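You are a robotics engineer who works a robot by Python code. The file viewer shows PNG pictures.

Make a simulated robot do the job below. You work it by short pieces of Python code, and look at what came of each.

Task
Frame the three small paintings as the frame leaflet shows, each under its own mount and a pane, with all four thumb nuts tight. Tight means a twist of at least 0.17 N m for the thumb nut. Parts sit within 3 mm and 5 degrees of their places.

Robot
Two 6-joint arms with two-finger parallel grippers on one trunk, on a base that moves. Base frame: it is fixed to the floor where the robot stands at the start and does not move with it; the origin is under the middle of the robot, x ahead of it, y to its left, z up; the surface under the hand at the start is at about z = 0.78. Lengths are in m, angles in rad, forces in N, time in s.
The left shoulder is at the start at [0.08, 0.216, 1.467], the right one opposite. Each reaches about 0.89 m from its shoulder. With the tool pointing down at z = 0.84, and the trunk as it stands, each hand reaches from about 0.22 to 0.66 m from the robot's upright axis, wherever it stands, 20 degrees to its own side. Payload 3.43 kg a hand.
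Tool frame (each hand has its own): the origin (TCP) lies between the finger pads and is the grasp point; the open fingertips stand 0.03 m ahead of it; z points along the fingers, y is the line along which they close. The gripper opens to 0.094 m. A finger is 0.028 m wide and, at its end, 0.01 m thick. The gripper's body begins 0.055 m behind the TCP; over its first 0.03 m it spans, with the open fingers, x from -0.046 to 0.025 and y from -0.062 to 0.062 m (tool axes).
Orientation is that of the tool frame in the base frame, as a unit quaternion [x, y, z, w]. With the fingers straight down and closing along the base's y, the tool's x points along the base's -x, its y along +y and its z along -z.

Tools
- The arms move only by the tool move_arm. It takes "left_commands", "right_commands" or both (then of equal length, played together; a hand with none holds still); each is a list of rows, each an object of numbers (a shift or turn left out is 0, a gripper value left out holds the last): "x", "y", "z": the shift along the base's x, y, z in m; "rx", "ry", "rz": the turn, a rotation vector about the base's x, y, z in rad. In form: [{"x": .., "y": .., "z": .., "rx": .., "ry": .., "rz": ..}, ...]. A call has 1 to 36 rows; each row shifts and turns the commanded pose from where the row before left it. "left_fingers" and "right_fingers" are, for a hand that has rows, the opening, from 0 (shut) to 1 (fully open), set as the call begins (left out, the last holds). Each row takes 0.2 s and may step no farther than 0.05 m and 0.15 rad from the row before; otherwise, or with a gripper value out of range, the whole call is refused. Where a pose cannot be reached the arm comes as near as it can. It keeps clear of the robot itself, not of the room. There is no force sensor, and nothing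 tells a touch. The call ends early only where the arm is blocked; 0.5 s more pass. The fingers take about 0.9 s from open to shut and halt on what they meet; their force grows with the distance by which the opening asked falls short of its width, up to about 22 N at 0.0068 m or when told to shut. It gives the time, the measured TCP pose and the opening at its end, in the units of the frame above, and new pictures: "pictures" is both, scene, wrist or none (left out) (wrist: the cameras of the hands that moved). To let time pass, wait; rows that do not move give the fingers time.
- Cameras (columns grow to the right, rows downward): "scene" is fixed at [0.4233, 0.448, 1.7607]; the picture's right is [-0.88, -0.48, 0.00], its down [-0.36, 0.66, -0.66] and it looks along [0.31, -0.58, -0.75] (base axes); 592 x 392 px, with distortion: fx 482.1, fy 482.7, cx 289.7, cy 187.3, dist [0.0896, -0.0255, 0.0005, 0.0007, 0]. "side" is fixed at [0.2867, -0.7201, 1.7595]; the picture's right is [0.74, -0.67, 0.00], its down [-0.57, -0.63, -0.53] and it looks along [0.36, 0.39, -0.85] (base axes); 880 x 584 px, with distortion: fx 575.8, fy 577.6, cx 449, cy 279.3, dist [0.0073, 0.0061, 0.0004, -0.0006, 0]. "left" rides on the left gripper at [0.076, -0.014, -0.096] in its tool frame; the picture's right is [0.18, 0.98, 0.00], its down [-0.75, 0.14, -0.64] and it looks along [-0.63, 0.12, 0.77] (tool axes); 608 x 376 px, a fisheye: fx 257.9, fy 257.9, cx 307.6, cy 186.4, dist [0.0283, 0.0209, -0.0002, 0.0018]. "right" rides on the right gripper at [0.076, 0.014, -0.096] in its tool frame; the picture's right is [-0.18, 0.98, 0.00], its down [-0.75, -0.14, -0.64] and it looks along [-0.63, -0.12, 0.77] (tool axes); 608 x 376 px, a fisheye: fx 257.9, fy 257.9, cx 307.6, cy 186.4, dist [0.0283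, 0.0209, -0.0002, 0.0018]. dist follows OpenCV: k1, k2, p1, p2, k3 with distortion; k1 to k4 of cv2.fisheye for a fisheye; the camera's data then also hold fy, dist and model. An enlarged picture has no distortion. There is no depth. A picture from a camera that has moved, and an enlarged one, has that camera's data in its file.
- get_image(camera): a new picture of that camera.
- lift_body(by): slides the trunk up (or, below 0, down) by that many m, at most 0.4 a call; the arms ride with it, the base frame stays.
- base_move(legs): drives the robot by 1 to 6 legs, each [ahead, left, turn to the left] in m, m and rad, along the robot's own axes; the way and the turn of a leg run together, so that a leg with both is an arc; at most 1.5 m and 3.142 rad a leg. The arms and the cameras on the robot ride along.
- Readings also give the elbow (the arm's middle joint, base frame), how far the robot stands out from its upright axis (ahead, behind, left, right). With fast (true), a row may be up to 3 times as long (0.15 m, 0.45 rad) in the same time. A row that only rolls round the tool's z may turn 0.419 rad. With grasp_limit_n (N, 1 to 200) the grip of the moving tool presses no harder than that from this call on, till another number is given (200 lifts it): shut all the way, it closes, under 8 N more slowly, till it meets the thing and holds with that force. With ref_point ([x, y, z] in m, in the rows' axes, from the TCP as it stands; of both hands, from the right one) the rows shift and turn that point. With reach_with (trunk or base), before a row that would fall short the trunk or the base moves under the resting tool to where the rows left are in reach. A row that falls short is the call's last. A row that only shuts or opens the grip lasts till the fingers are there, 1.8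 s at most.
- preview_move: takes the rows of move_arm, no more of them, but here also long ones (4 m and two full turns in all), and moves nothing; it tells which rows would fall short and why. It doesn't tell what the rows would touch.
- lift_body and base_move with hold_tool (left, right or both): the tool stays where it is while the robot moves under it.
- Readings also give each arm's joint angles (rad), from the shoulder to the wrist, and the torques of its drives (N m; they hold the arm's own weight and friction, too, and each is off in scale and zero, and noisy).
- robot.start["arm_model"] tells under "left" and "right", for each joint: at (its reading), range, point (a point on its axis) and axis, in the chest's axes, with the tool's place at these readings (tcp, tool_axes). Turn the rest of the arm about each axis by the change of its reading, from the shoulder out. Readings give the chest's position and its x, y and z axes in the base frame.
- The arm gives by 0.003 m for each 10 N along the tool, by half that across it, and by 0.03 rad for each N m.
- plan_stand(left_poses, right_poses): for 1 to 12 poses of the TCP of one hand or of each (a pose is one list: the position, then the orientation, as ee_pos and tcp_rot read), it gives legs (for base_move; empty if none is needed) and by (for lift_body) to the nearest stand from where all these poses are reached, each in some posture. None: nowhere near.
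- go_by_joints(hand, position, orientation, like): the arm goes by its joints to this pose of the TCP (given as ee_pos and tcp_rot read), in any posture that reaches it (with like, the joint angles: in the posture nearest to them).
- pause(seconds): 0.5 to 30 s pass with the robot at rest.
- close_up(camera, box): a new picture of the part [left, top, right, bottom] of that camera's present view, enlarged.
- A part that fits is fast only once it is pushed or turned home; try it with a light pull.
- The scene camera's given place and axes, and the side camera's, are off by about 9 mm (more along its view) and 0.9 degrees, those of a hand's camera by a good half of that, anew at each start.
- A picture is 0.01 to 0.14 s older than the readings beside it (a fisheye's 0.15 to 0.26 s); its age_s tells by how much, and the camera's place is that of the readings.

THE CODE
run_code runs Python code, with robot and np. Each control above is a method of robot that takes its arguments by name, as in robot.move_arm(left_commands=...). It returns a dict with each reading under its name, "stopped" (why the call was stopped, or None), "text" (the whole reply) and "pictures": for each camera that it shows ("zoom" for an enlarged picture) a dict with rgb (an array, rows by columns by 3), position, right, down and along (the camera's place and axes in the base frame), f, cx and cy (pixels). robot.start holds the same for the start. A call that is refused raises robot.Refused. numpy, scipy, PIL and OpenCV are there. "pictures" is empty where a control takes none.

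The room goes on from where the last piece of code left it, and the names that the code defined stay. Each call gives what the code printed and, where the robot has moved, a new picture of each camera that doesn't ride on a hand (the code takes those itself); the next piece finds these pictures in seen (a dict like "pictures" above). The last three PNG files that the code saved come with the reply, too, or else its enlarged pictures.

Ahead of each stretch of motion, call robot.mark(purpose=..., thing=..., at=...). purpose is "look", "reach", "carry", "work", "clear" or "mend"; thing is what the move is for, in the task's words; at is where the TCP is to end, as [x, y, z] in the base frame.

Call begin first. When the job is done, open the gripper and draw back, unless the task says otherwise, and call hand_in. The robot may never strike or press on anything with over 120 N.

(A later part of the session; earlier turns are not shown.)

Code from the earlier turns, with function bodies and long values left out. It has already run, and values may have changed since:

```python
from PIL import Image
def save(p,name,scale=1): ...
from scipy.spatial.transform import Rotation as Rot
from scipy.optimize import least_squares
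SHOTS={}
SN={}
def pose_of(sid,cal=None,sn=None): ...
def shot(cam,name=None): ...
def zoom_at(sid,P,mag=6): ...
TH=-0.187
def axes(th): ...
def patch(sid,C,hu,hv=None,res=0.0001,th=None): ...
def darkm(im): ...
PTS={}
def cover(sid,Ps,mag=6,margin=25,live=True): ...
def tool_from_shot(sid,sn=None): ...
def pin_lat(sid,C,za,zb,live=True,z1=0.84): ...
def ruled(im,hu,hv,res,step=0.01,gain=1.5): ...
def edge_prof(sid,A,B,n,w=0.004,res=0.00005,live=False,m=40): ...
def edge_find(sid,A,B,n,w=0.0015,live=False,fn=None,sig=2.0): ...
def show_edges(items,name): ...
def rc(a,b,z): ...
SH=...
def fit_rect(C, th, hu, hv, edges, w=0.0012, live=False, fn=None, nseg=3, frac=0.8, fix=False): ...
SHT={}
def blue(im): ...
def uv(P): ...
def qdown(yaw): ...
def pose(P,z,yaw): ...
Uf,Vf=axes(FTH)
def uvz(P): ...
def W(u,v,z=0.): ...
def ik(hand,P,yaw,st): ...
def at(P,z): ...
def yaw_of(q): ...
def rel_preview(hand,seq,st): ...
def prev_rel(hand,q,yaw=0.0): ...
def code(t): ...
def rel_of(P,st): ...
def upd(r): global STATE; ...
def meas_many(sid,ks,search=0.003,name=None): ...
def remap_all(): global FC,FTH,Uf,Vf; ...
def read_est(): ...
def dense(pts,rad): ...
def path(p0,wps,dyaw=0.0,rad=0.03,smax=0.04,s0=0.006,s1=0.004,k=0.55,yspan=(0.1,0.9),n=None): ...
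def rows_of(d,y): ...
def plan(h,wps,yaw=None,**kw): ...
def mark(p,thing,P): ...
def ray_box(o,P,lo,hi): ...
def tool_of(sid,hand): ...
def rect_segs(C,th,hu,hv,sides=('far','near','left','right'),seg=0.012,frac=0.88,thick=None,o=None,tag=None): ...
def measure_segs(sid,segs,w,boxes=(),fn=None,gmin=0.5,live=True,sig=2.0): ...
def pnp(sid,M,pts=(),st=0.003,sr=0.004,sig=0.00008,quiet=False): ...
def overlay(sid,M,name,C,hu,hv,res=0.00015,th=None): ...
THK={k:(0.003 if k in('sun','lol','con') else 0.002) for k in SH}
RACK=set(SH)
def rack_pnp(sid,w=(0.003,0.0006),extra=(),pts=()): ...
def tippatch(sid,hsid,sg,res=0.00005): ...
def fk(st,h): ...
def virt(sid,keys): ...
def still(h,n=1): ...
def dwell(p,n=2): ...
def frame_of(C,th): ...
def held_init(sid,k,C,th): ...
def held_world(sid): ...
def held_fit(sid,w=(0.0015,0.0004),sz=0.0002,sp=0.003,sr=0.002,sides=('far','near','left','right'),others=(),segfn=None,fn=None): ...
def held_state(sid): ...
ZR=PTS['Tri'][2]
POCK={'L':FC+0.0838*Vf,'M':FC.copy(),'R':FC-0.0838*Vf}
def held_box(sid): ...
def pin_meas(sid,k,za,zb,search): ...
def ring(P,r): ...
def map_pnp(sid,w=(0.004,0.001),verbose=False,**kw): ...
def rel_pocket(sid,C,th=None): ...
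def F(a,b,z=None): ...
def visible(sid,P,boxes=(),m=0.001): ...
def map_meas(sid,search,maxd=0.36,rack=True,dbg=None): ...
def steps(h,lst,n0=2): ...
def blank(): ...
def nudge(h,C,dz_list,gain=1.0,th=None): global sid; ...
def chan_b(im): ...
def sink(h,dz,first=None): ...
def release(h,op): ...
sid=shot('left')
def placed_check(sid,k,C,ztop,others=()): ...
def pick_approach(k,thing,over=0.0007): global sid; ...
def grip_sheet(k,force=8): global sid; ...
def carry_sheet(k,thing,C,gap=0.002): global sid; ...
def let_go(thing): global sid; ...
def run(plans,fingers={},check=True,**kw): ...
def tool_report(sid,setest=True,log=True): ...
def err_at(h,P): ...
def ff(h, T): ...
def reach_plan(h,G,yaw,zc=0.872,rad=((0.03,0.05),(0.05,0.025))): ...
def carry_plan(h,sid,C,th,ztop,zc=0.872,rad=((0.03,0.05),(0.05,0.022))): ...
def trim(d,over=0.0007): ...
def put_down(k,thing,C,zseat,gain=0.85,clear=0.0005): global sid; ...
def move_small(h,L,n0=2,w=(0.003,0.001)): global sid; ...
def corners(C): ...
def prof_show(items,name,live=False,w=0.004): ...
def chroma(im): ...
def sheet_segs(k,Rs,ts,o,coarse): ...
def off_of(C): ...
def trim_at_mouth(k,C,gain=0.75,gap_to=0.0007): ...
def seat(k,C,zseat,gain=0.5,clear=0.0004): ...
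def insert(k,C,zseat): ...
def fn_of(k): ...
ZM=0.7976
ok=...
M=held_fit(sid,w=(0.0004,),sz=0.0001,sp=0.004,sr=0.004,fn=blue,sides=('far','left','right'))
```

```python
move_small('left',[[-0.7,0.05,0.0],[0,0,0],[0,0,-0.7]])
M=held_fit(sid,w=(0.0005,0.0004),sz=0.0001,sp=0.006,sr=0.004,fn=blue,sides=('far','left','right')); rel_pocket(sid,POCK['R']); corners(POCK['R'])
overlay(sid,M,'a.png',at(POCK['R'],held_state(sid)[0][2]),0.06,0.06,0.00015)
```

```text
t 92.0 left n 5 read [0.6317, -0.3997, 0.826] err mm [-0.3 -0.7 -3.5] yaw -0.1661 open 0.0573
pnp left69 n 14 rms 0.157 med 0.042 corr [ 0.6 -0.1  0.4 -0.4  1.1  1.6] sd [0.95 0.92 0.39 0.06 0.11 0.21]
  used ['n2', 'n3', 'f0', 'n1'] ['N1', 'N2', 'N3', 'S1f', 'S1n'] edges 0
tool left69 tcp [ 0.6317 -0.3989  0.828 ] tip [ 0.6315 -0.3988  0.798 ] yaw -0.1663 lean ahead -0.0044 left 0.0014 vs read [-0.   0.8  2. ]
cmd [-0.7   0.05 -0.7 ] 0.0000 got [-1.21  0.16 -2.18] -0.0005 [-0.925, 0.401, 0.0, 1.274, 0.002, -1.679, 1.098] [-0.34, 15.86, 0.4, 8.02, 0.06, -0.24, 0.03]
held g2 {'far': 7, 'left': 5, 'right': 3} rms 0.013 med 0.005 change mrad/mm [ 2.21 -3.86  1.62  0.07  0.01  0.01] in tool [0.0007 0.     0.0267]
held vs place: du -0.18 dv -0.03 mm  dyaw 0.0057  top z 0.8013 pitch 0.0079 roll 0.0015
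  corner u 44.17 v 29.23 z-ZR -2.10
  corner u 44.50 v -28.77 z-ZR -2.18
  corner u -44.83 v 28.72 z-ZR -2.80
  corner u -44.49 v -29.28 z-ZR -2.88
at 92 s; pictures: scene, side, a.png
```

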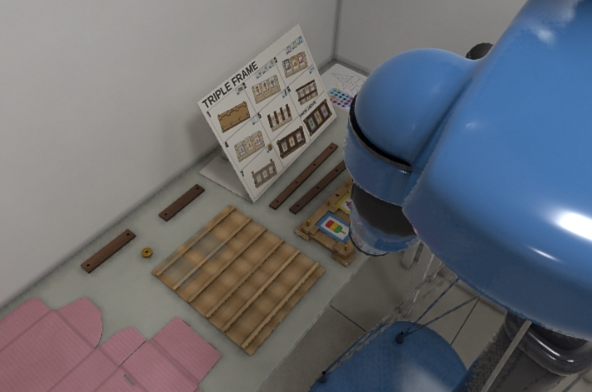

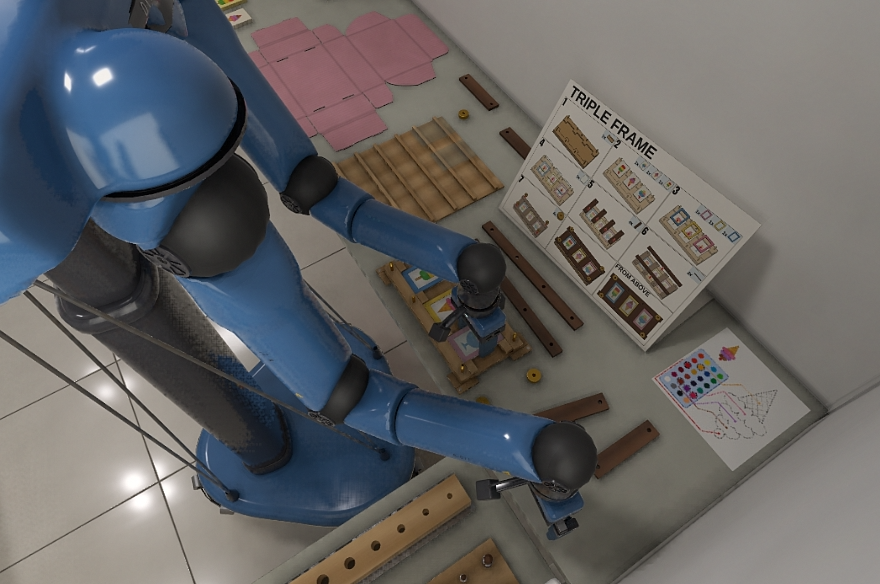

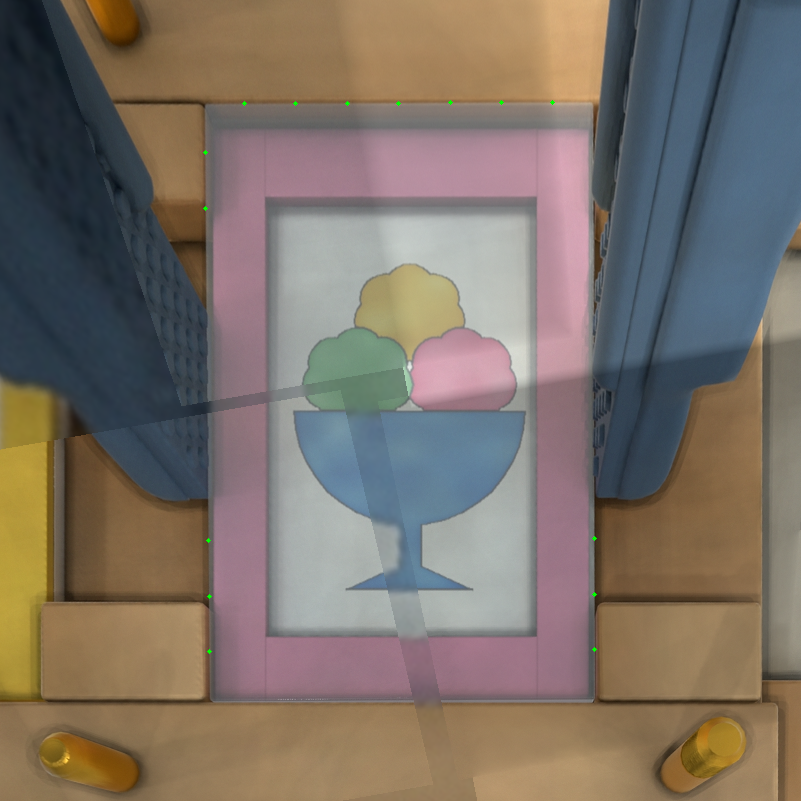

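```python
let_go('the first pane'); M=placed_check(sid,'g2',POCK['R'],ZM+0.0023)
cover(sid,[POCK['R']+a*Uf+b*Vf for a in(-0.045,0,0.045) for b in(-0.03,0,0.03)])
overlay(sid,M,'c.png',at(POCK['R'],ZM+0.0023),0.055,0.05,0.00015)
d=pick_approach('g1','the second pane',over=0.0005)
s2=shot('side'); save(zoom_at(s2,POCK['R'],8),'b.png',1.0)
if not(-0.0013<d[2]<0.0001) or abs(d@Uf)>0.003 or abs(d@Vf)>0.002: trim(d,0.0005)
grip_sheet('g1'); M=carry_sheet('g1','the second pane',POCK['M'],gap=0.003)
overlay(sid,M,'a.png',at(POCK['M'],held_state(sid)[0][2]),0.06,0.06,0.00015); print(off_of(POCK['M']))
```

```text
t 92.8 left n 1 read [0.6319, -0.4, 0.8258] err mm [ 0.4 -1.2 -2.2] yaw -0.1661 open 0.0674
pnp left70 n 14 rms 0.143 med 0.035 corr [ 0.6  0.   0.7 -0.5  1.   2. ] sd [0.97 0.95 0.39 0.06 0.11 0.21]
  used ['n2', 'n3', 'f0', 'n1'] ['N1', 'N2', 'N3', 'S1f', 'S1n'] edges 0
tool left70 tcp [ 0.6318 -0.3993  0.8281] tip [ 0.6316 -0.3992  0.7982] yaw -0.1659 lean ahead -0.0046 left 0.0018 vs read [-0.1  0.7  2.3]
held g2 {'far': 7, 'left': 10, 'right': 10} rms 0.021 med 0.009 change mrad/mm [ 0.15 -0.61  0.73 -0.39 -0.38  0.81] in tool [0.001  0.     0.0274]
held vs place: du -0.39 dv -0.38 mm  dyaw 0.0007  top z 0.8007 pitch 0.0006 roll 0.0001
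t 96.7 left n 19 read [0.9087, -0.035, 0.8243] err mm [-0.5 -0.5 -0.8] yaw -0.1782 open 0.0674
pnp left71 n 22 rms 0.032 med 0.023 corr [ 1.   3.1 -1.1  0.8  1.9  0.6] sd [1.01 1.88 0.76 0.06 0.05 0.11]
  used [] [] edges 22
tool left71 tcp [ 0.9085 -0.0346  0.8246] tip [ 0.9085 -0.0345  0.7946] yaw -0.1758 lean ahead -0.0023 left 0.0026 vs read [-0.2  0.4  0.3]
tip vs sheet: du -0.95 dv 0.40 dz -0.16 dyaw -0.0063
t 98.2 left n 1 read [0.909, -0.0342, 0.8245] err mm [ 0.5  0.3 -0.1] yaw -0.1782 open 0.0576
pnp left73 n 8 rms 0.040 med 0.026 corr [-0.1  0.1 -0.  -0.6 -0.1 -0.9] sd [2.45 2.15 1.97 0.27 0.27 0.54]
  used [] [] edges 8
tool left73 tcp [ 0.9076 -0.0353  0.825 ] tip [ 0.9076 -0.0352  0.795 ] yaw -0.1761 lean ahead -0.0001 left 0.0028 vs read [-1.4 -1.1  0.5]
held g1 {'far': 7, 'near': 7, 'left': 6, 'right': 3} rms 0.013 med 0.006 change mrad/mm [ 0.78 -2.95 -2.51  0.07 -0.39  0.27] in tool [-0.0017  0.0001  0.0276]
t 101.9 left n 18 read [0.6439, -0.317, 0.833] err mm [ 1.6 -0.5 -1.4] yaw -0.1782 open 0.0575
pnp left74 n 13 rms 0.090 med 0.064 corr [0.3 0.6 0.7 0.3 0.8 0.8] sd [0.59 1.36 0.55 0.07 0.11 0.06]
  used ['n0', 'n2', 'n3', 'f0', 'f1', 'f3', 'n1'] ['C_nl', 'LA3', 'N1'] edges 0
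tool left74 tcp [ 0.6436 -0.3164  0.8342] tip [ 0.6436 -0.3163  0.8042] yaw -0.1757 lean ahead -0.0011 left 0.0037 vs read [-0.3  0.6  1.2]
held g1 {'far': 7, 'near': 7, 'left': 6, 'right': 2} rms 0.013 med 0.009 change mrad/mm [-0.77  1.1  -1.25  0.01 -0.04  0.08] in tool [-0.0017  0.      0.0275]
held vs place: du 0.16 dv -0.50 mm  dyaw -0.0034  top z 0.8066 pitch 0.0008 roll 0.0009
0.0006476518371003702
at 102 s; pictures: scene, side, c.png, b.png, a.png
```

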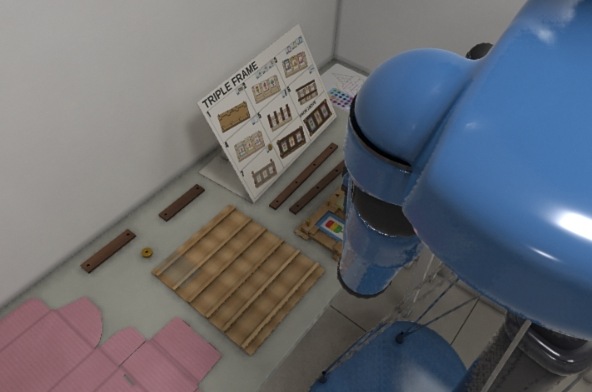

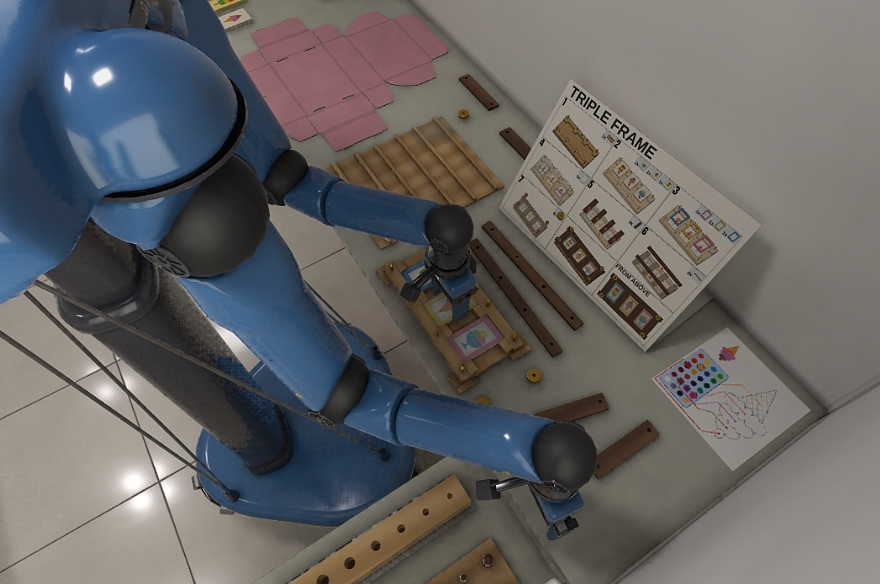

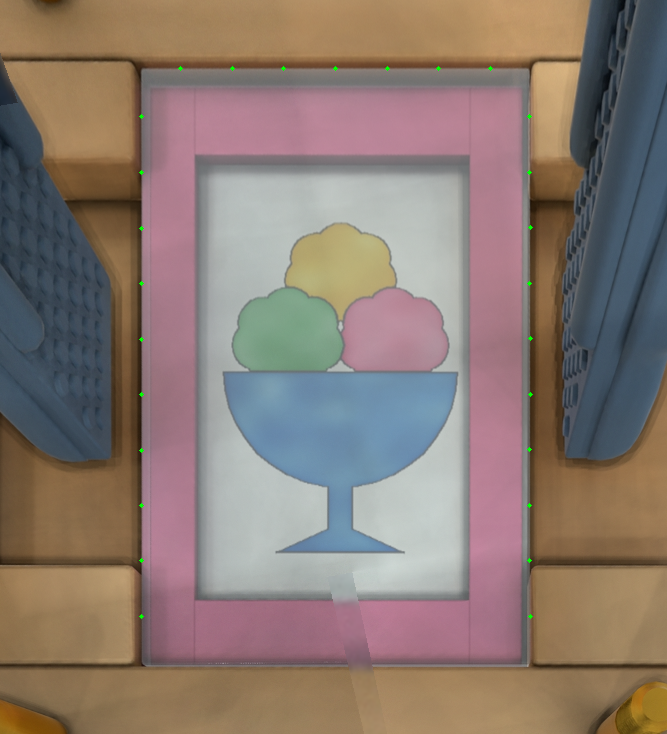

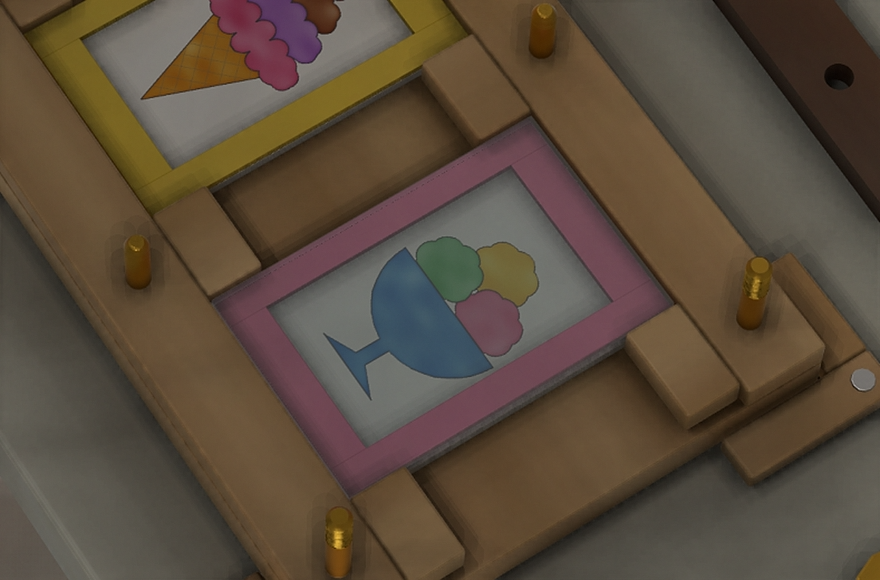

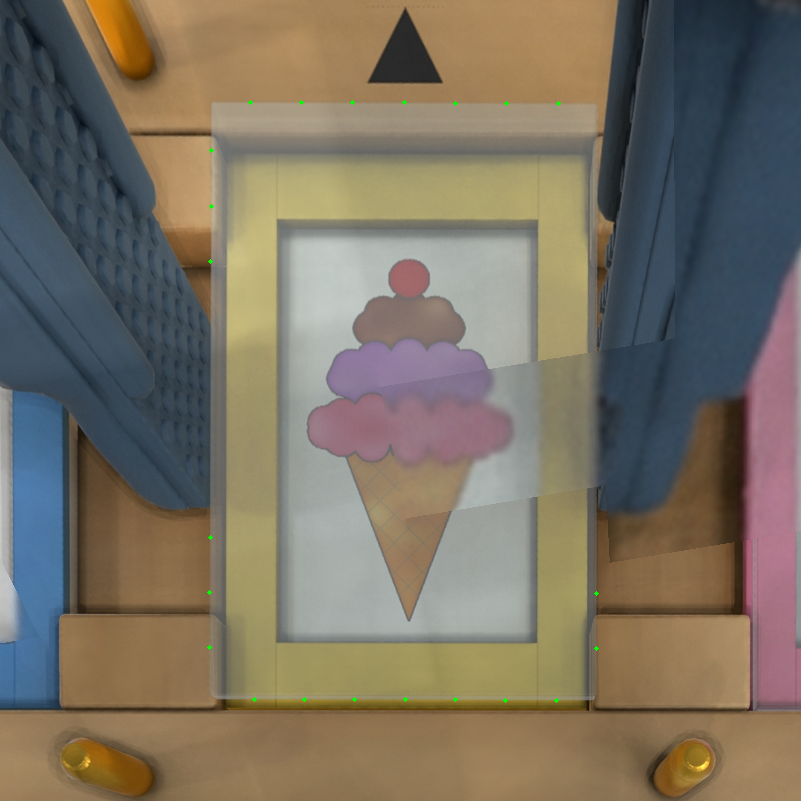

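```python
def enter(k,C,bias=(0,0),gain=0.75,depth=0.0012):
    ts,yw,p,r=held_state(sid); e=(C-ts)*gain; dz=(ZR-depth-(ts[2]-THK[k]))*1e3
    d1=max(dz,min(0,dz+3.0)); 
    L=[[e@Uf*1e3+bias[0],e@Vf*1e3+bias[1],d1]]+[[0,0,(dz-d1)/2]]*2
    move_small('left',L)
    M=held_fit(sid,w=(0.0005,0.0004),sz=0.0001,sp=0.004,sr=0.004,fn=fn_of(k),sides=('far','left','right')); rel_pocket(sid,C); corners(C)
    overlay(sid,M,'a.png',at(C,held_state(sid)[0][2]),0.06,0.06,0.00015)
enter('g1',POCK['M'],bias=(-0.15,-0.05))
```

```text
t 103.0 left n 5 read [0.6443, -0.3151, 0.8303] err mm [1.  0.9 0.1] yaw -0.1762 open 0.0575
pnp left75 n 13 rms 0.094 med 0.037 corr [-0.7  1.9  0.3  0.7  1.8 -0. ] sd [0.47 1.3  0.52 0.07 0.08 0.05]
  used ['n0', 'n2', 'n3', 'f0', 'f1', 'f3', 'n1'] ['C_nl', 'N1', 'Tri'] edges 0
tool left75 tcp [ 0.6441 -0.315   0.8308] tip [ 0.6441 -0.3149  0.8008] yaw -0.1751 lean ahead -0.0022 left 0.0041 vs read [-0.2  0.1  0.5]
cmd [-0.27  0.32 -4.02] 0.0000 got [ 0.26  1.48 -3.38] 0.0006 [-0.838, 0.185, 0.0, 1.593, -0.003, -1.784, 1.002] [-0.77, 11.59, 0.74, 6.91, 0.0, 0.01, 0.03]
held g1 {'far': 7, 'left': 5, 'right': 2} rms 0.024 med 0.008 change mrad/mm [13.32  6.32  2.25  0.5  -0.05  0.12] in tool [-0.0022 -0.      0.0274]
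held vs place: du 0.92 dv 0.94 mm  dyaw -0.0005  top z 0.8034 pitch -0.0066 roll 0.0146
  corner u 45.43 v 29.94 z-ZR -0.31
  corner u 45.39 v -28.05 z-ZR -1.16
  corner u -43.57 v 29.99 z-ZR 0.27
  corner u -43.61 v -28.01 z-ZR -0.57
at 103 s; pictures: scene, side, a.png
```

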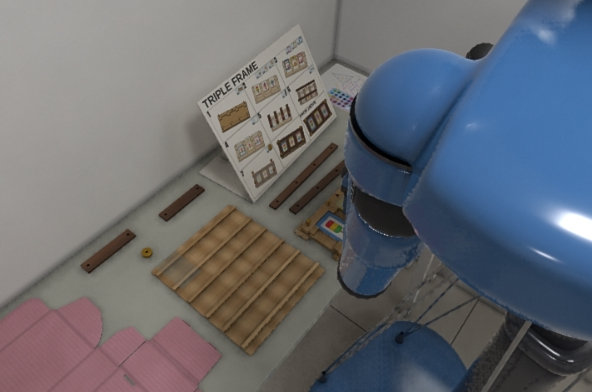

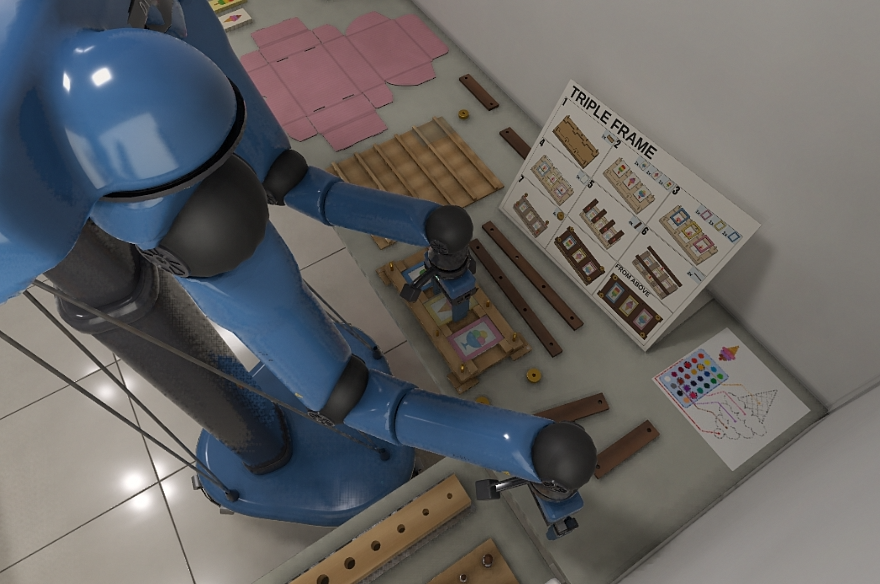

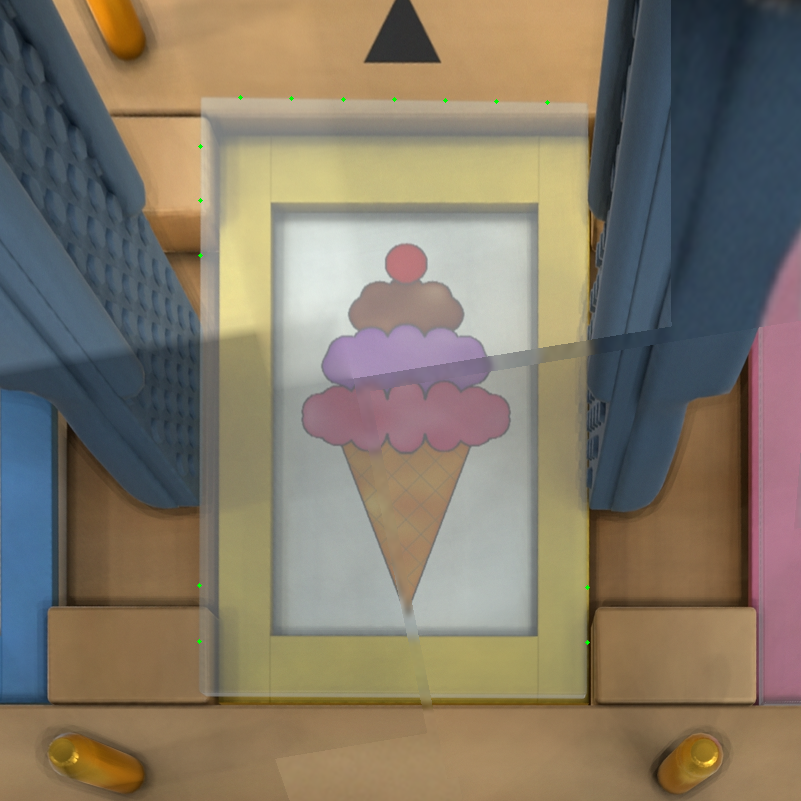

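```python
move_small('left',[[-0.4,-0.7,0.0],[0,0,0],[0,0,-1.3]])
M=held_fit(sid,w=(0.0005,0.0004),sz=0.0001,sp=0.004,sr=0.004,fn=blue,sides=('far','left','right')); rel_pocket(sid,POCK['M']); corners(POCK['M'])
overlay(sid,M,'a.png',at(POCK['M'],held_state(sid)[0][2]),0.06,0.06,0.00015)
```

```text
t 104.1 left n 5 read [0.6431, -0.316, 0.8275] err mm [-0.5 -0.5 -2. ] yaw -0.1743 open 0.0575
pnp left76 n 11 rms 0.101 med 0.054 corr [ 0.7  1.3 -1.9 -0.7 -0.7  1.1] sd [0.47 1.24 0.58 0.07 0.09 0.05]
  used ['n0', 'n2', 'n3', 'f3', 'n1'] ['C_nl', 'N1', 'Tri'] edges 0
tool left76 tcp [ 0.6431 -0.3157  0.8293] tip [ 0.643  -0.3157  0.7993] yaw -0.1750 lean ahead -0.0023 left 0.0017 vs read [-0.   0.3  1.8]
cmd [-0.4 -0.7 -1.3] 0.0000 got [-0.89 -0.91 -1.52] 0.0001 [-0.84, 0.182, 0.0, 1.593, -0.002, -1.777, 1.005] [-0.69, 11.28, 0.55, 7.69, 0.19, -0.33, -0.01]
held g1 {'far': 7, 'left': 5, 'right': 3} rms 0.025 med 0.010 change mrad/mm [ 1.24 -2.82 -0.89 -0.25  0.04  0.09] in tool [-0.002   0.      0.0273]
held vs place: du -0.22 dv 0.07 mm  dyaw -0.0014  top z 0.8019 pitch -0.0039 roll 0.0135
  corner u 44.31 v 29.04 z-ZR -1.66
  corner u 44.23 v -28.96 z-ZR -2.44
  corner u -44.68 v 29.16 z-ZR -1.31
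  corner u -44.77 v -28.84 z-ZR -2.09
at 104 s; pictures: scene, side, a.png
```

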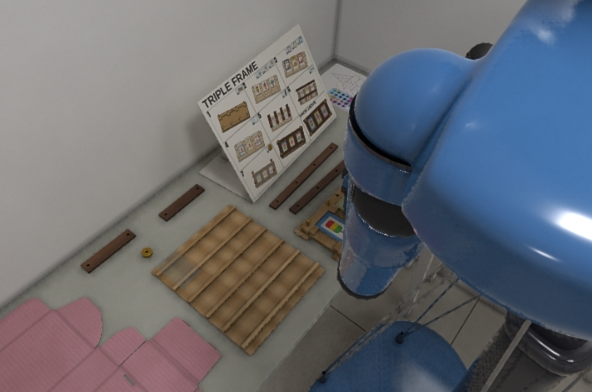

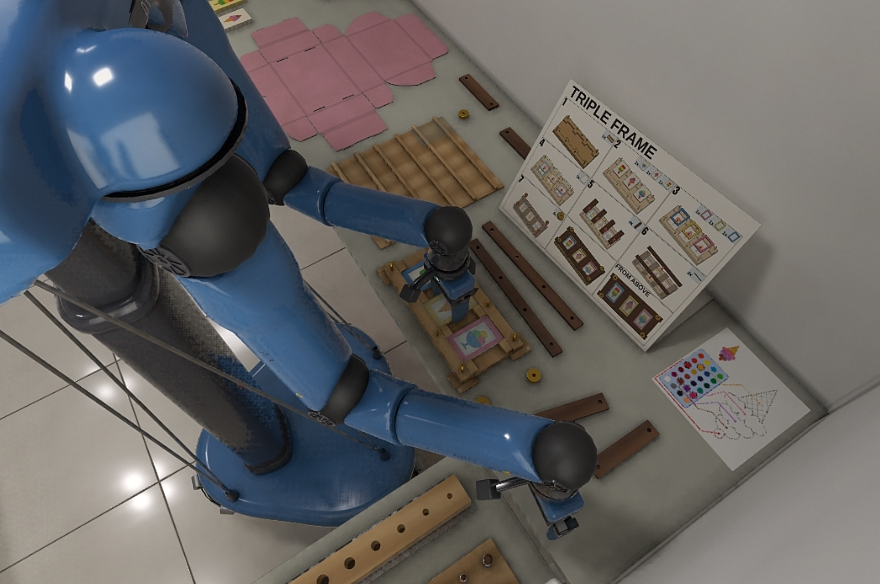

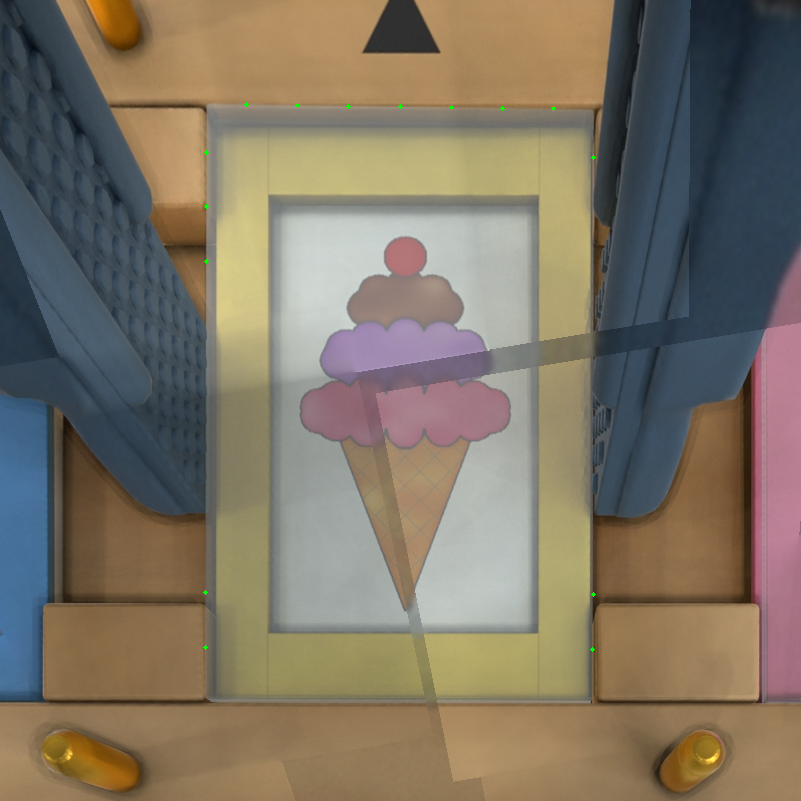

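```python
PRIOR={}
def pnp(sid,M,pts=(),st=0.003,sr=0.004,sig=0.00008,quiet=False):
    xp=np.zeros(6)
    if sid in PRIOR: xp,st,sr=PRIOR[sid]
    def f(x):
        R,o=pose_of(sid,None,{sid:x}); r=[]
        for m in M:
            d=R@m['ray']
            if 'pin' in m:
                dd=d[:2]/np.linalg.norm(d[:2]); q=(m['P']-o)[:2]; r.append((dd[0]*q[1]-dd[1]*q[0])/sig*m.get('w',1)); continue
            X=o+d*(m['P'][2]-o[2])/d[2]; r.append((X-m['P'])@m['n']/sig*m.get('w',1)*abs(d[2]))
        for P,ray_ in pts:
            d=R@ray_; X=o+d*(P[2]-o[2])/d[2]; r+=list((X-P)[:2]/sig*abs(d[2])*1.5)
        return np.r_[r,(x-xp)[:3]/sr,(x-xp)[3:]/st]
    s=least_squares(f,SN.get(sid,xp.copy()),loss='soft_l1',f_scale=1.0,x_scale=0.001); SN[sid]=s.x
    sd=np.sqrt(np.diag(np.linalg.pinv(s.jac.T@s.jac))); res=np.r_[s.fun[:-6]*sig*1e3,0]
    if not quiet: print('pnp',sid,'n',len(res)-1,'rms %.3f med %.3f'%(np.sqrt(np.mean(res**2)),np.median(np.abs(res))),'corr',np.round(s.x*1e3,1),'sd',np.round(sd*1e3,2))
    return res
def carry_pose(new,old,st=0.0003,sr=0.002):
    R1,t1=tool_from_shot(old); R0,t0=tool_from_shot(new,{}); dR=R1@R0.T; c=SHOTS[new]['tcp']
    x=np.r_[Rot.from_matrix(dR).as_rotvec(),t1-(c+dR@(t0-c))]; SN[new]=x.copy(); PRIOR[new]=(x,st,sr)
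def grip_sheet(k,force=8,moved=False):
    global sid
    old=sid; run({'left':still('left')},{'left':0.0},grasp_limit_n=force); RACK.discard(k)
    sid=shot('left')
    if not moved: carry_pose(sid,old)
    held_init(sid,k,SH[k],SHT[k]); map_pnp(sid,w=(0.003,0.001)); tool_report(sid)
    held_init(sid,k,SH[k],SHT[k]); return held_fit(sid,fn=fn_of(k),sz=0.0005 if moved else 0.0002)
run({'left':steps('left',[[0,0,-0.0012]],0)})
let_go('the second pane'); M=placed_check(sid,'g1',POCK['M'],ZM+0.0026)
d=pick_approach('g0','the third pane',over=0.0005)
s2=shot('side'); save(zoom_at(s2,POCK['M'],8),'b.png',1.0)
mv=not(-0.0013<d[2]<0.0001) or abs(d@Uf)>0.003 or abs(d@Vf)>0.002
if mv: trim(d,0.0005)
grip_sheet('g0',moved=mv); M=carry_sheet('g0','the third pane',POCK['L'],gap=0.003)
overlay(sid,M,'a.png',at(POCK['L'],held_state(sid)[0][2]),0.06,0.06,0.00015); print(off_of(POCK['L']))
```

```text
t 104.6 left n 1 read [0.6436, -0.3162, 0.8274] err mm [ 0.6 -0.5 -0.7] yaw -0.1762 open 0.0575
t 105.1 left n 1 read [0.6437, -0.3162, 0.8271] err mm [ 0.7 -0.5 -1. ] yaw -0.1683 open 0.0675
pnp left77 n 11 rms 0.111 med 0.051 corr [0.4 0.7 3.2 0.7 1.9 1.5] sd [0.47 1.27 0.7  0.08 0.09 0.05]
  used ['n0', 'n2', 'n3', 'f3', 'n1'] ['C_nl', 'N1', 'Tri'] edges 0
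tool left77 tcp [ 0.6433 -0.3155  0.828 ] tip [ 0.6432 -0.3155  0.798 ] yaw -0.1664 lean ahead -0.0024 left 0.0009 vs read [-0.4  0.7  0.9]
held g1 {'far': 7, 'left': 10, 'right': 10} rms 0.109 med 0.034 change mrad/mm [ 7.72 -7.85  2.49 -1.08  0.18  1.01] in tool [-0.001  -0.0001  0.0268]
held vs place: du -1.08 dv 0.18 mm  dyaw 0.0025  top z 0.8012 pitch 0.0079 roll 0.0077
t 109.2 left n 20 read [0.926, 0.0521, 0.8226] err mm [ 1.1 -0.7 -2.7] yaw -0.1683 open 0.0675
pnp left78 n 16 rms 0.040 med 0.029 corr [-3.4  4.3 -1.3  1.   1.  -0.3] sd [1.02 2.67 0.56 0.07 0.05 0.15]
  used [] ['S4r'] edges 14
tool left78 tcp [0.9244 0.0524 0.8239] tip [0.9243 0.0524 0.7939] yaw -0.1693 lean ahead -0.0043 left -0.0017 vs read [-1.6  0.3  1.3]
tip vs sheet: du -0.03 dv 0.91 dz -0.85 dyaw 0.0002
t 110.4 left n 1 read [0.9264, 0.0518, 0.8224] err mm [ 2.1 -0.6 -1.5] yaw -0.1723 open 0.0575
pnp left80 n 2 rms 0.007 med 0.008 corr [-4.3  4.  -0.7  0.5  1.2 -0. ] sd [1.32 1.85 1.25 0.3  0.3  0.27]
  used [] ['S4r'] edges 0
tool left80 tcp [0.9243 0.0524 0.8239] tip [0.9242 0.0523 0.794 ] yaw -0.1706 lean ahead -0.0042 left -0.0020 vs read [-2.1  0.6  1.5]
held g0 {'far': 7, 'near': 7, 'left': 5, 'right': 3} rms 0.010 med 0.005 change mrad/mm [-1.55 -0.44  0.93 -0.5   0.84  0.03] in tool [0.0004 0.     0.0268]
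t 114.4 left n 19 read [0.6603, -0.2331, 0.8309] err mm [ 0.8  0.5 -1.8] yaw -0.1723 open 0.0574
pnp left81 n 16 rms 0.106 med 0.095 corr [-0.9  1.4 -0.6  0.1  0.6  1. ] sd [0.63 1.43 0.38 0.07 0.06 0.08]
  used ['n0', 'n2', 'f0', 'f2', 'f3', 'n1'] ['C_nl', 'LA2', 'LA3', 'LB3', 'Tri'] edges 0
tool left81 tcp [ 0.6599 -0.2323  0.8332] tip [ 0.6598 -0.2322  0.8032] yaw -0.1711 lean ahead -0.0036 left 0.0018 vs read [-0.4  0.8  2.3]
held g0 {'far': 7, 'near': 7, 'left': 5, 'right': 3} rms 0.017 med 0.016 change mrad/mm [-1.28  4.12  0.05 -0.08 -0.13  0.33] in tool [ 0.0005 -0.0001  0.0265]
held vs place: du -0.20 dv 1.21 mm  dyaw 0.0004  top z 0.8067 pitch -0.0030 roll 0.0010
0.0012313868052905065
at 114 s; pictures: scene, side, b.png, a.png
```

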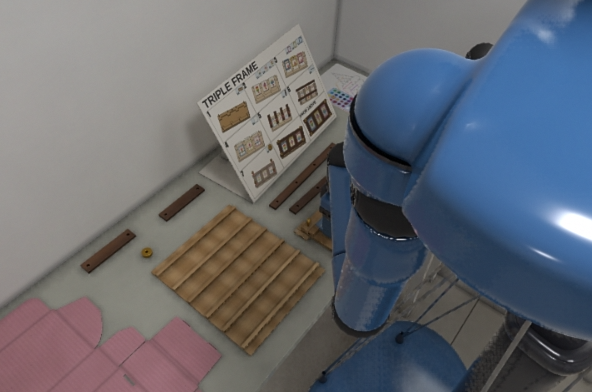

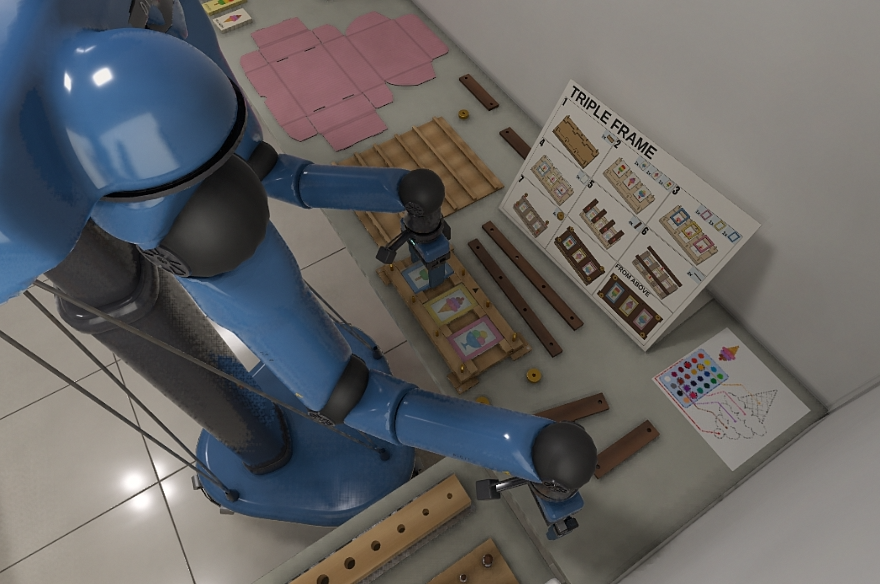

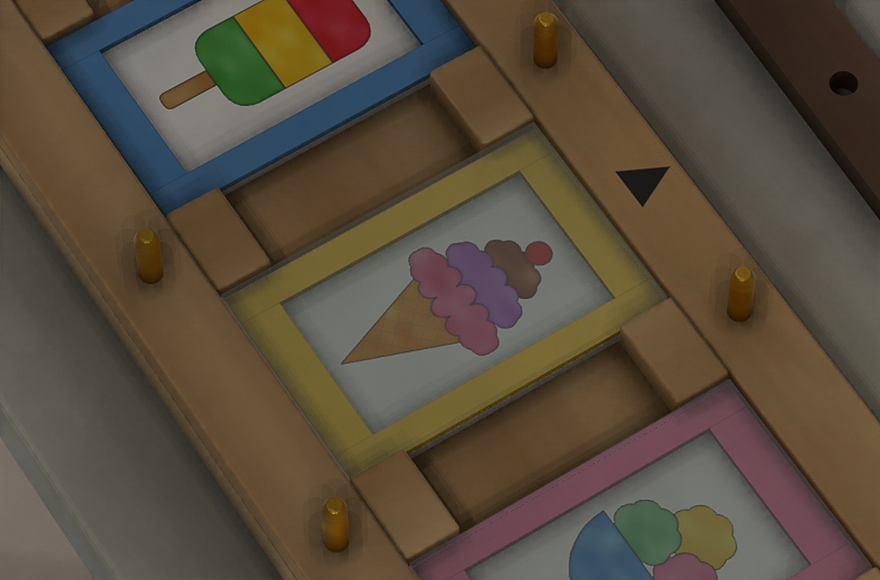

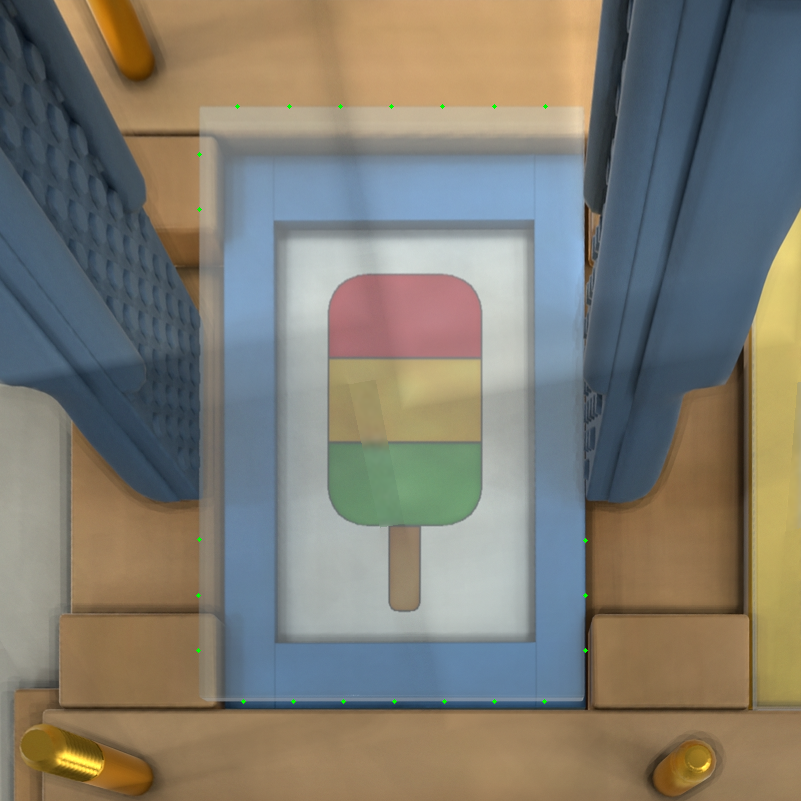

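```python
enter('g0',POCK['L'],gain=0.9)
```

```text
t 115.7 left n 5 read [0.6603, -0.2355, 0.8276] err mm [ 0.5 -2.2 -1.5] yaw -0.1743 open 0.0574
pnp left82 n 16 rms 0.099 med 0.086 corr [-2.2 -0.8 -0.1  1.2  2.1  1.7] sd [0.63 1.5  0.42 0.07 0.06 0.08]
  used ['n0', 'n2', 'f0', 'f2', 'f3', 'n1'] ['C_nl', 'LA2', 'LA3', 'LB3', 'Tri'] edges 0
tool left82 tcp [ 0.6603 -0.2342  0.83  ] tip [ 0.6603 -0.2341  0.8   ] yaw -0.1708 lean ahead -0.0005 left 0.0009 vs read [0.  1.3 2.4]
cmd [ 0.18 -1.09 -4.11] 0.0000 got [ 0.77 -1.8  -3.24] 0.0003 [-0.707, 0.002, 0.0, 1.81, -0.002, -1.813, 0.876] [-0.02, 9.61, 0.5, 7.89, 0.16, -0.15, 0.01]
held g0 {'far': 7, 'left': 5, 'right': 3} rms 0.016 med 0.005 change mrad/mm [ -2.6  -11.58  -1.17   0.17   0.13  -0.15] in tool [0.0003 0.     0.0266]
held vs place: du 0.73 dv -0.45 mm  dyaw -0.0004  top z 0.8033 pitch 0.0116 roll -0.0026
  corner u 45.27 v 28.53 z-ZR -0.04
  corner u 45.24 v -29.47 z-ZR 0.11
  corner u -43.73 v 28.56 z-ZR -1.08
  corner u -43.76 v -29.44 z-ZR -0.93
at 116 s; pictures: scene, side, a.png
```

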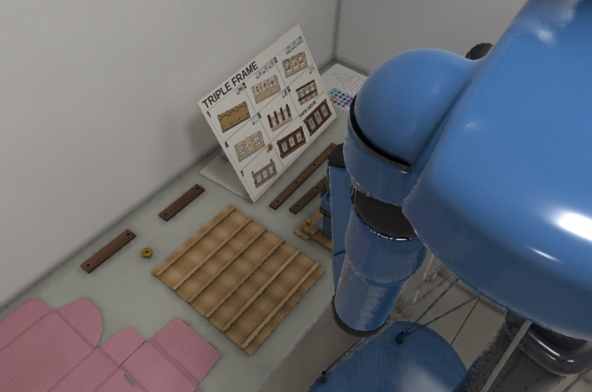

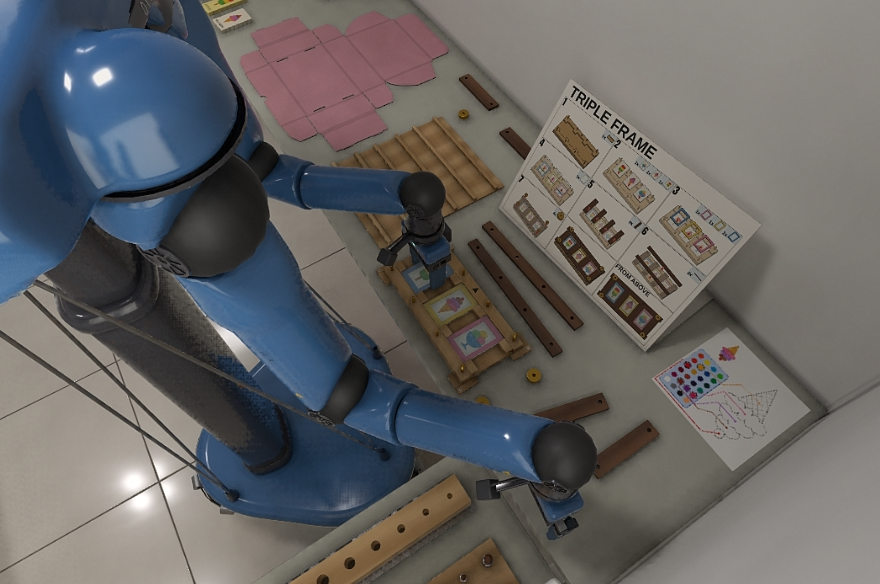

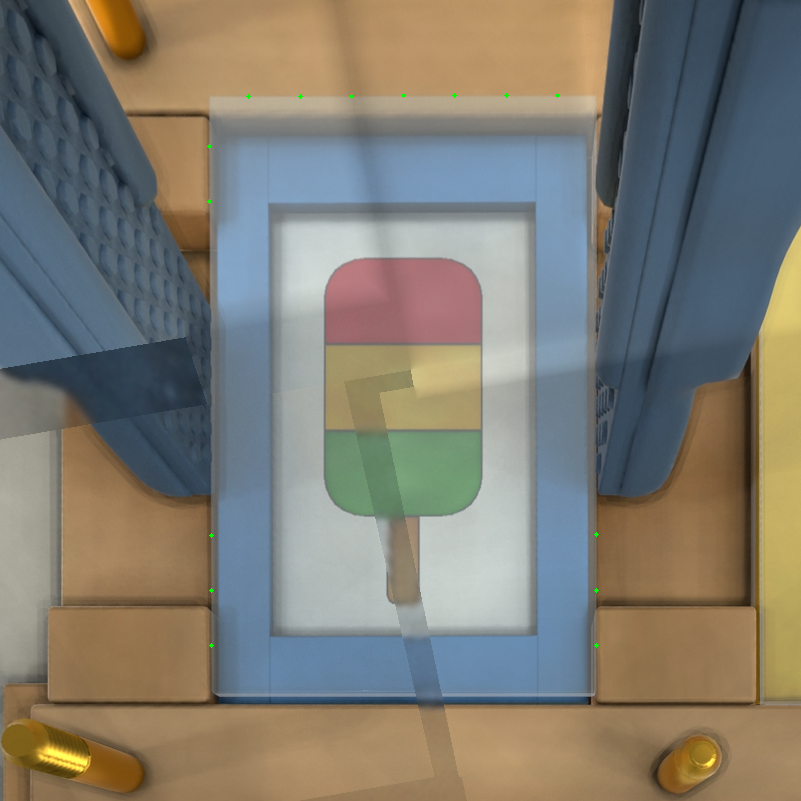

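```python
move_small('left',[[-0.55,0.2,0.0],[0,0,0],[0,0,-1.0]])
M=held_fit(sid,w=(0.0005,0.0004),sz=0.0001,sp=0.004,sr=0.004,fn=blue,sides=('far','left','right')); rel_pocket(sid,POCK['L']); corners(POCK['L'])
overlay(sid,M,'a.png',at(POCK['L'],held_state(sid)[0][2]),0.06,0.06,0.00015)
```

```text
t 116.7 left n 5 read [0.6602, -0.235, 0.8265] err mm [ 0.4 -1.2 -2.5] yaw -0.1723 open 0.0574
pnp left83 n 15 rms 0.107 med 0.080 corr [-0.4  2.2 -1.   0.1  1.4  0.2] sd [0.66 1.48 0.42 0.07 0.07 0.09]
  used ['n0', 'n2', 'f2', 'f3', 'n1'] ['C_nl', 'LA2', 'LA3', 'LB3', 'Tri'] edges 0
tool left83 tcp [ 0.6594 -0.234   0.8279] tip [ 0.6593 -0.234   0.798 ] yaw -0.1712 lean ahead -0.0037 left 0.0013 vs read [-0.8  1.   1.4]
cmd [-0.55  0.2  -1.  ] 0.0000 got [-1.07 -0.   -2.05] -0.0004 [-0.709, 0.0, 0.0, 1.81, 0.0, -1.813, 0.878] [-0.35, 8.76, 0.63, 7.87, 0.07, -0.24, 0.0]
held g0 {'far': 7, 'left': 5, 'right': 3} rms 0.032 med 0.012 change mrad/mm [  1.98 -10.4    1.12  -0.33  -0.06  -0.08] in tool [ 0.0007 -0.      0.0267]
held vs place: du -0.65 dv -0.51 mm  dyaw 0.0003  top z 0.8012 pitch 0.0188 roll -0.0002
  corner u 43.87 v 28.50 z-ZR -1.78
  corner u 43.89 v -29.50 z-ZR -1.77
  corner u -45.11 v 28.48 z-ZR -3.46
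  corner u -45.10 v -29.52 z-ZR -3.45
at 117 s; pictures: scene, side, a.png
```

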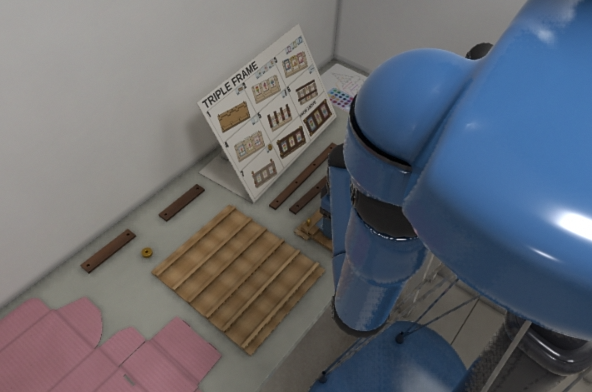

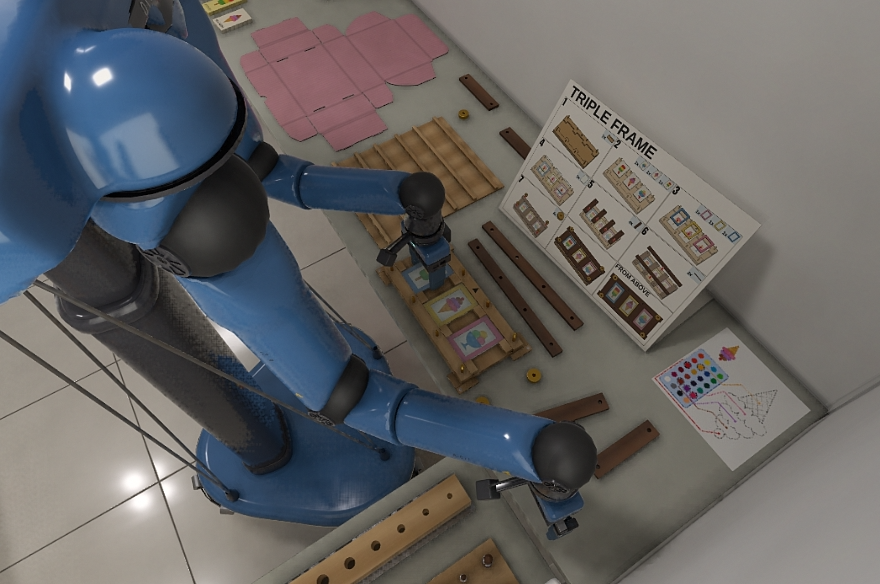

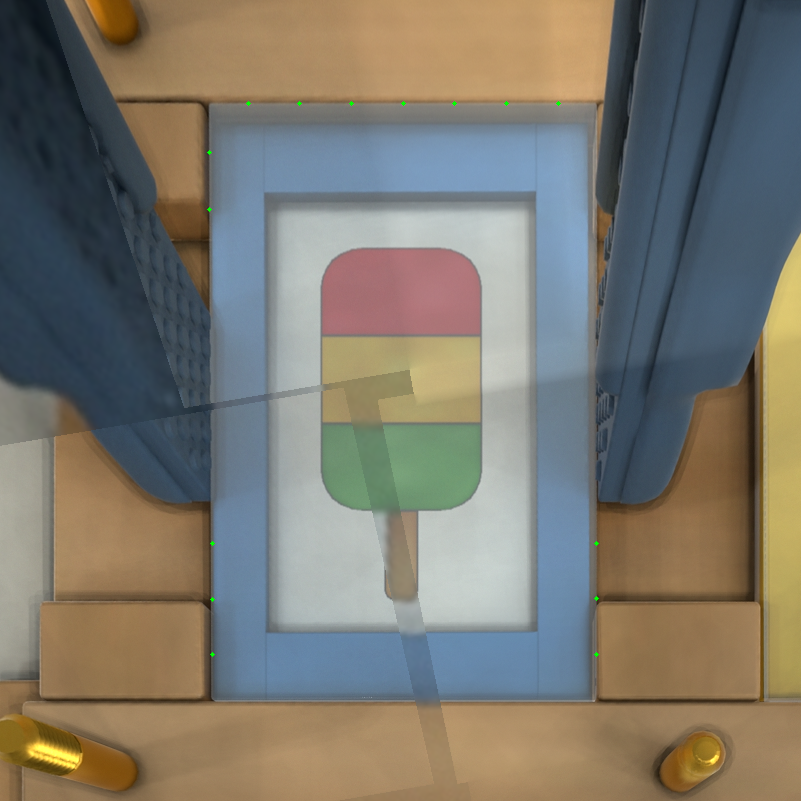

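```python
let_go('the third pane'); M=placed_check(sid,'g0',POCK['L'],ZM+0.0026)
C=at((PTS['S3l']+PTS['S4r'])/2,PTS['S3l'][2])+0.03*axes(TH)[0]
print(uv(C))
Image.fromarray(ruled(patch('left1',C,0.09,0.2,0.00025,TH)[0],0.09,0.2,0.00025,gain=1.5)).save('a.png')
cover('scene0',[C+a*axes(TH)[0]+b*axes(TH)[1] for a in(0,0.06) for b in(-0.1,0,0.1)],live=False)
s3=shot('scene'); cover(s3,[C+a*axes(TH)[0]+b*axes(TH)[1] for a in(-0.03,0.06) for b in(-0.15,-0.05,0.05,0.15)])
Image.fromarray(ruled(patch(s3,C,0.09,0.2,0.00025,TH)[0],0.09,0.2,0.00025,gain=1.5)).save('b.png')
BARS={'S1':('S1n','S1f'),'S2':('S2n','S2f'),'S3':('S3r','S3l'),'S4':('S4r','S4l'),'LA':('LA3','LA0'),'LB':('LB3','LB0')}
def bar_pose(k):
    a,b=PTS[BARS[k][0]],PTS[BARS[k][1]]; return (a+b)/2,np.arctan2(b[1]-a[1],b[0]-a[0])
it=[]
for s,k,hl,hw in(('right2','S1',0.068,0.014),('scene0','S1',0.068,0.014),('left2','S3',0.068,0.014),('right0','LA',0.148,0.012),('side0','LA',0.148,0.012)):
    c,th=bar_pose(k); U,V=axes(th); o=pose_of(s)[1]; off=-0.09 if k=='LA' else 0.03
    print(s,k,'th',th,'cam',(o-c)@U,(o-c)@V,o[2]-c[2])
    it+=[(s,c+hw*V+(off-0.01)*U,c+hw*V+(off+0.01)*U,V,s+k+' +V'),(s,c-hw*V+(off-0.01)*U,c-hw*V+(off+0.01)*U,-V,s+k+' -V'),(s,c+hl*U-0.007*V,c+hl*U+0.007*V,U,s+k+' +U'),(s,c-hl*U-0.007*V,c-hl*U+0.007*V,-U,s+k+' -U')]
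prof_show(it,'c.png',w=0.01)
```

```text
t 117.5 left n 1 read [0.6604, -0.2352, 0.8262] err mm [ 1.1 -1.2 -1.7] yaw -0.1723 open 0.0674
pnp left84 n 13 rms 0.116 med 0.077 corr [-0.1  2.  -1.  -0.   1.2  0.4] sd [0.83 1.42 0.52 0.07 0.12 0.15]
  used ['n0', 'n2', 'f2', 'f3', 'n1'] ['C_nl', 'LA2', 'LA3', 'LB3'] edges 0
tool left84 tcp [ 0.6595 -0.2343  0.8278] tip [ 0.6594 -0.2342  0.7978] yaw -0.1713 lean ahead -0.0038 left 0.0019 vs read [-0.9  0.9  1.6]
held g0 {'far': 7, 'left': 10, 'right': 10} rms 0.014 med 0.005 change mrad/mm [ 3.56 -0.74  2.27  2.19  0.51 -2.19] in tool [-0.002   0.0012  0.0298]
held vs place: du 2.19 dv 0.51 mm  dyaw 0.0023  top z 0.7980 pitch 0.0007 roll 0.0036
[1.0896 0.1849]
right2 S1 th -0.4287282498895277 cam -0.05419745533920588 -0.035734183958887396 0.21642507170631042
scene0 S1 th -0.4287282498895277 cam -0.6553483692746864 0.8594747394597047 0.9727530471699298
left2 S3 th 1.401133188082524 cam -0.011212881106352778 0.1865996852732536 0.2625850698578456
right0 LA th 1.3719474216682452 cam -0.08711584661534826 0.3275336192104846 0.32719631598050025
side0 LA th 1.3719474216682452 cam -0.4259874881549909 0.3871259005406399 0.9610686703763993
at 118 s; pictures: scene, side, a.png, b.png, c.png
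```

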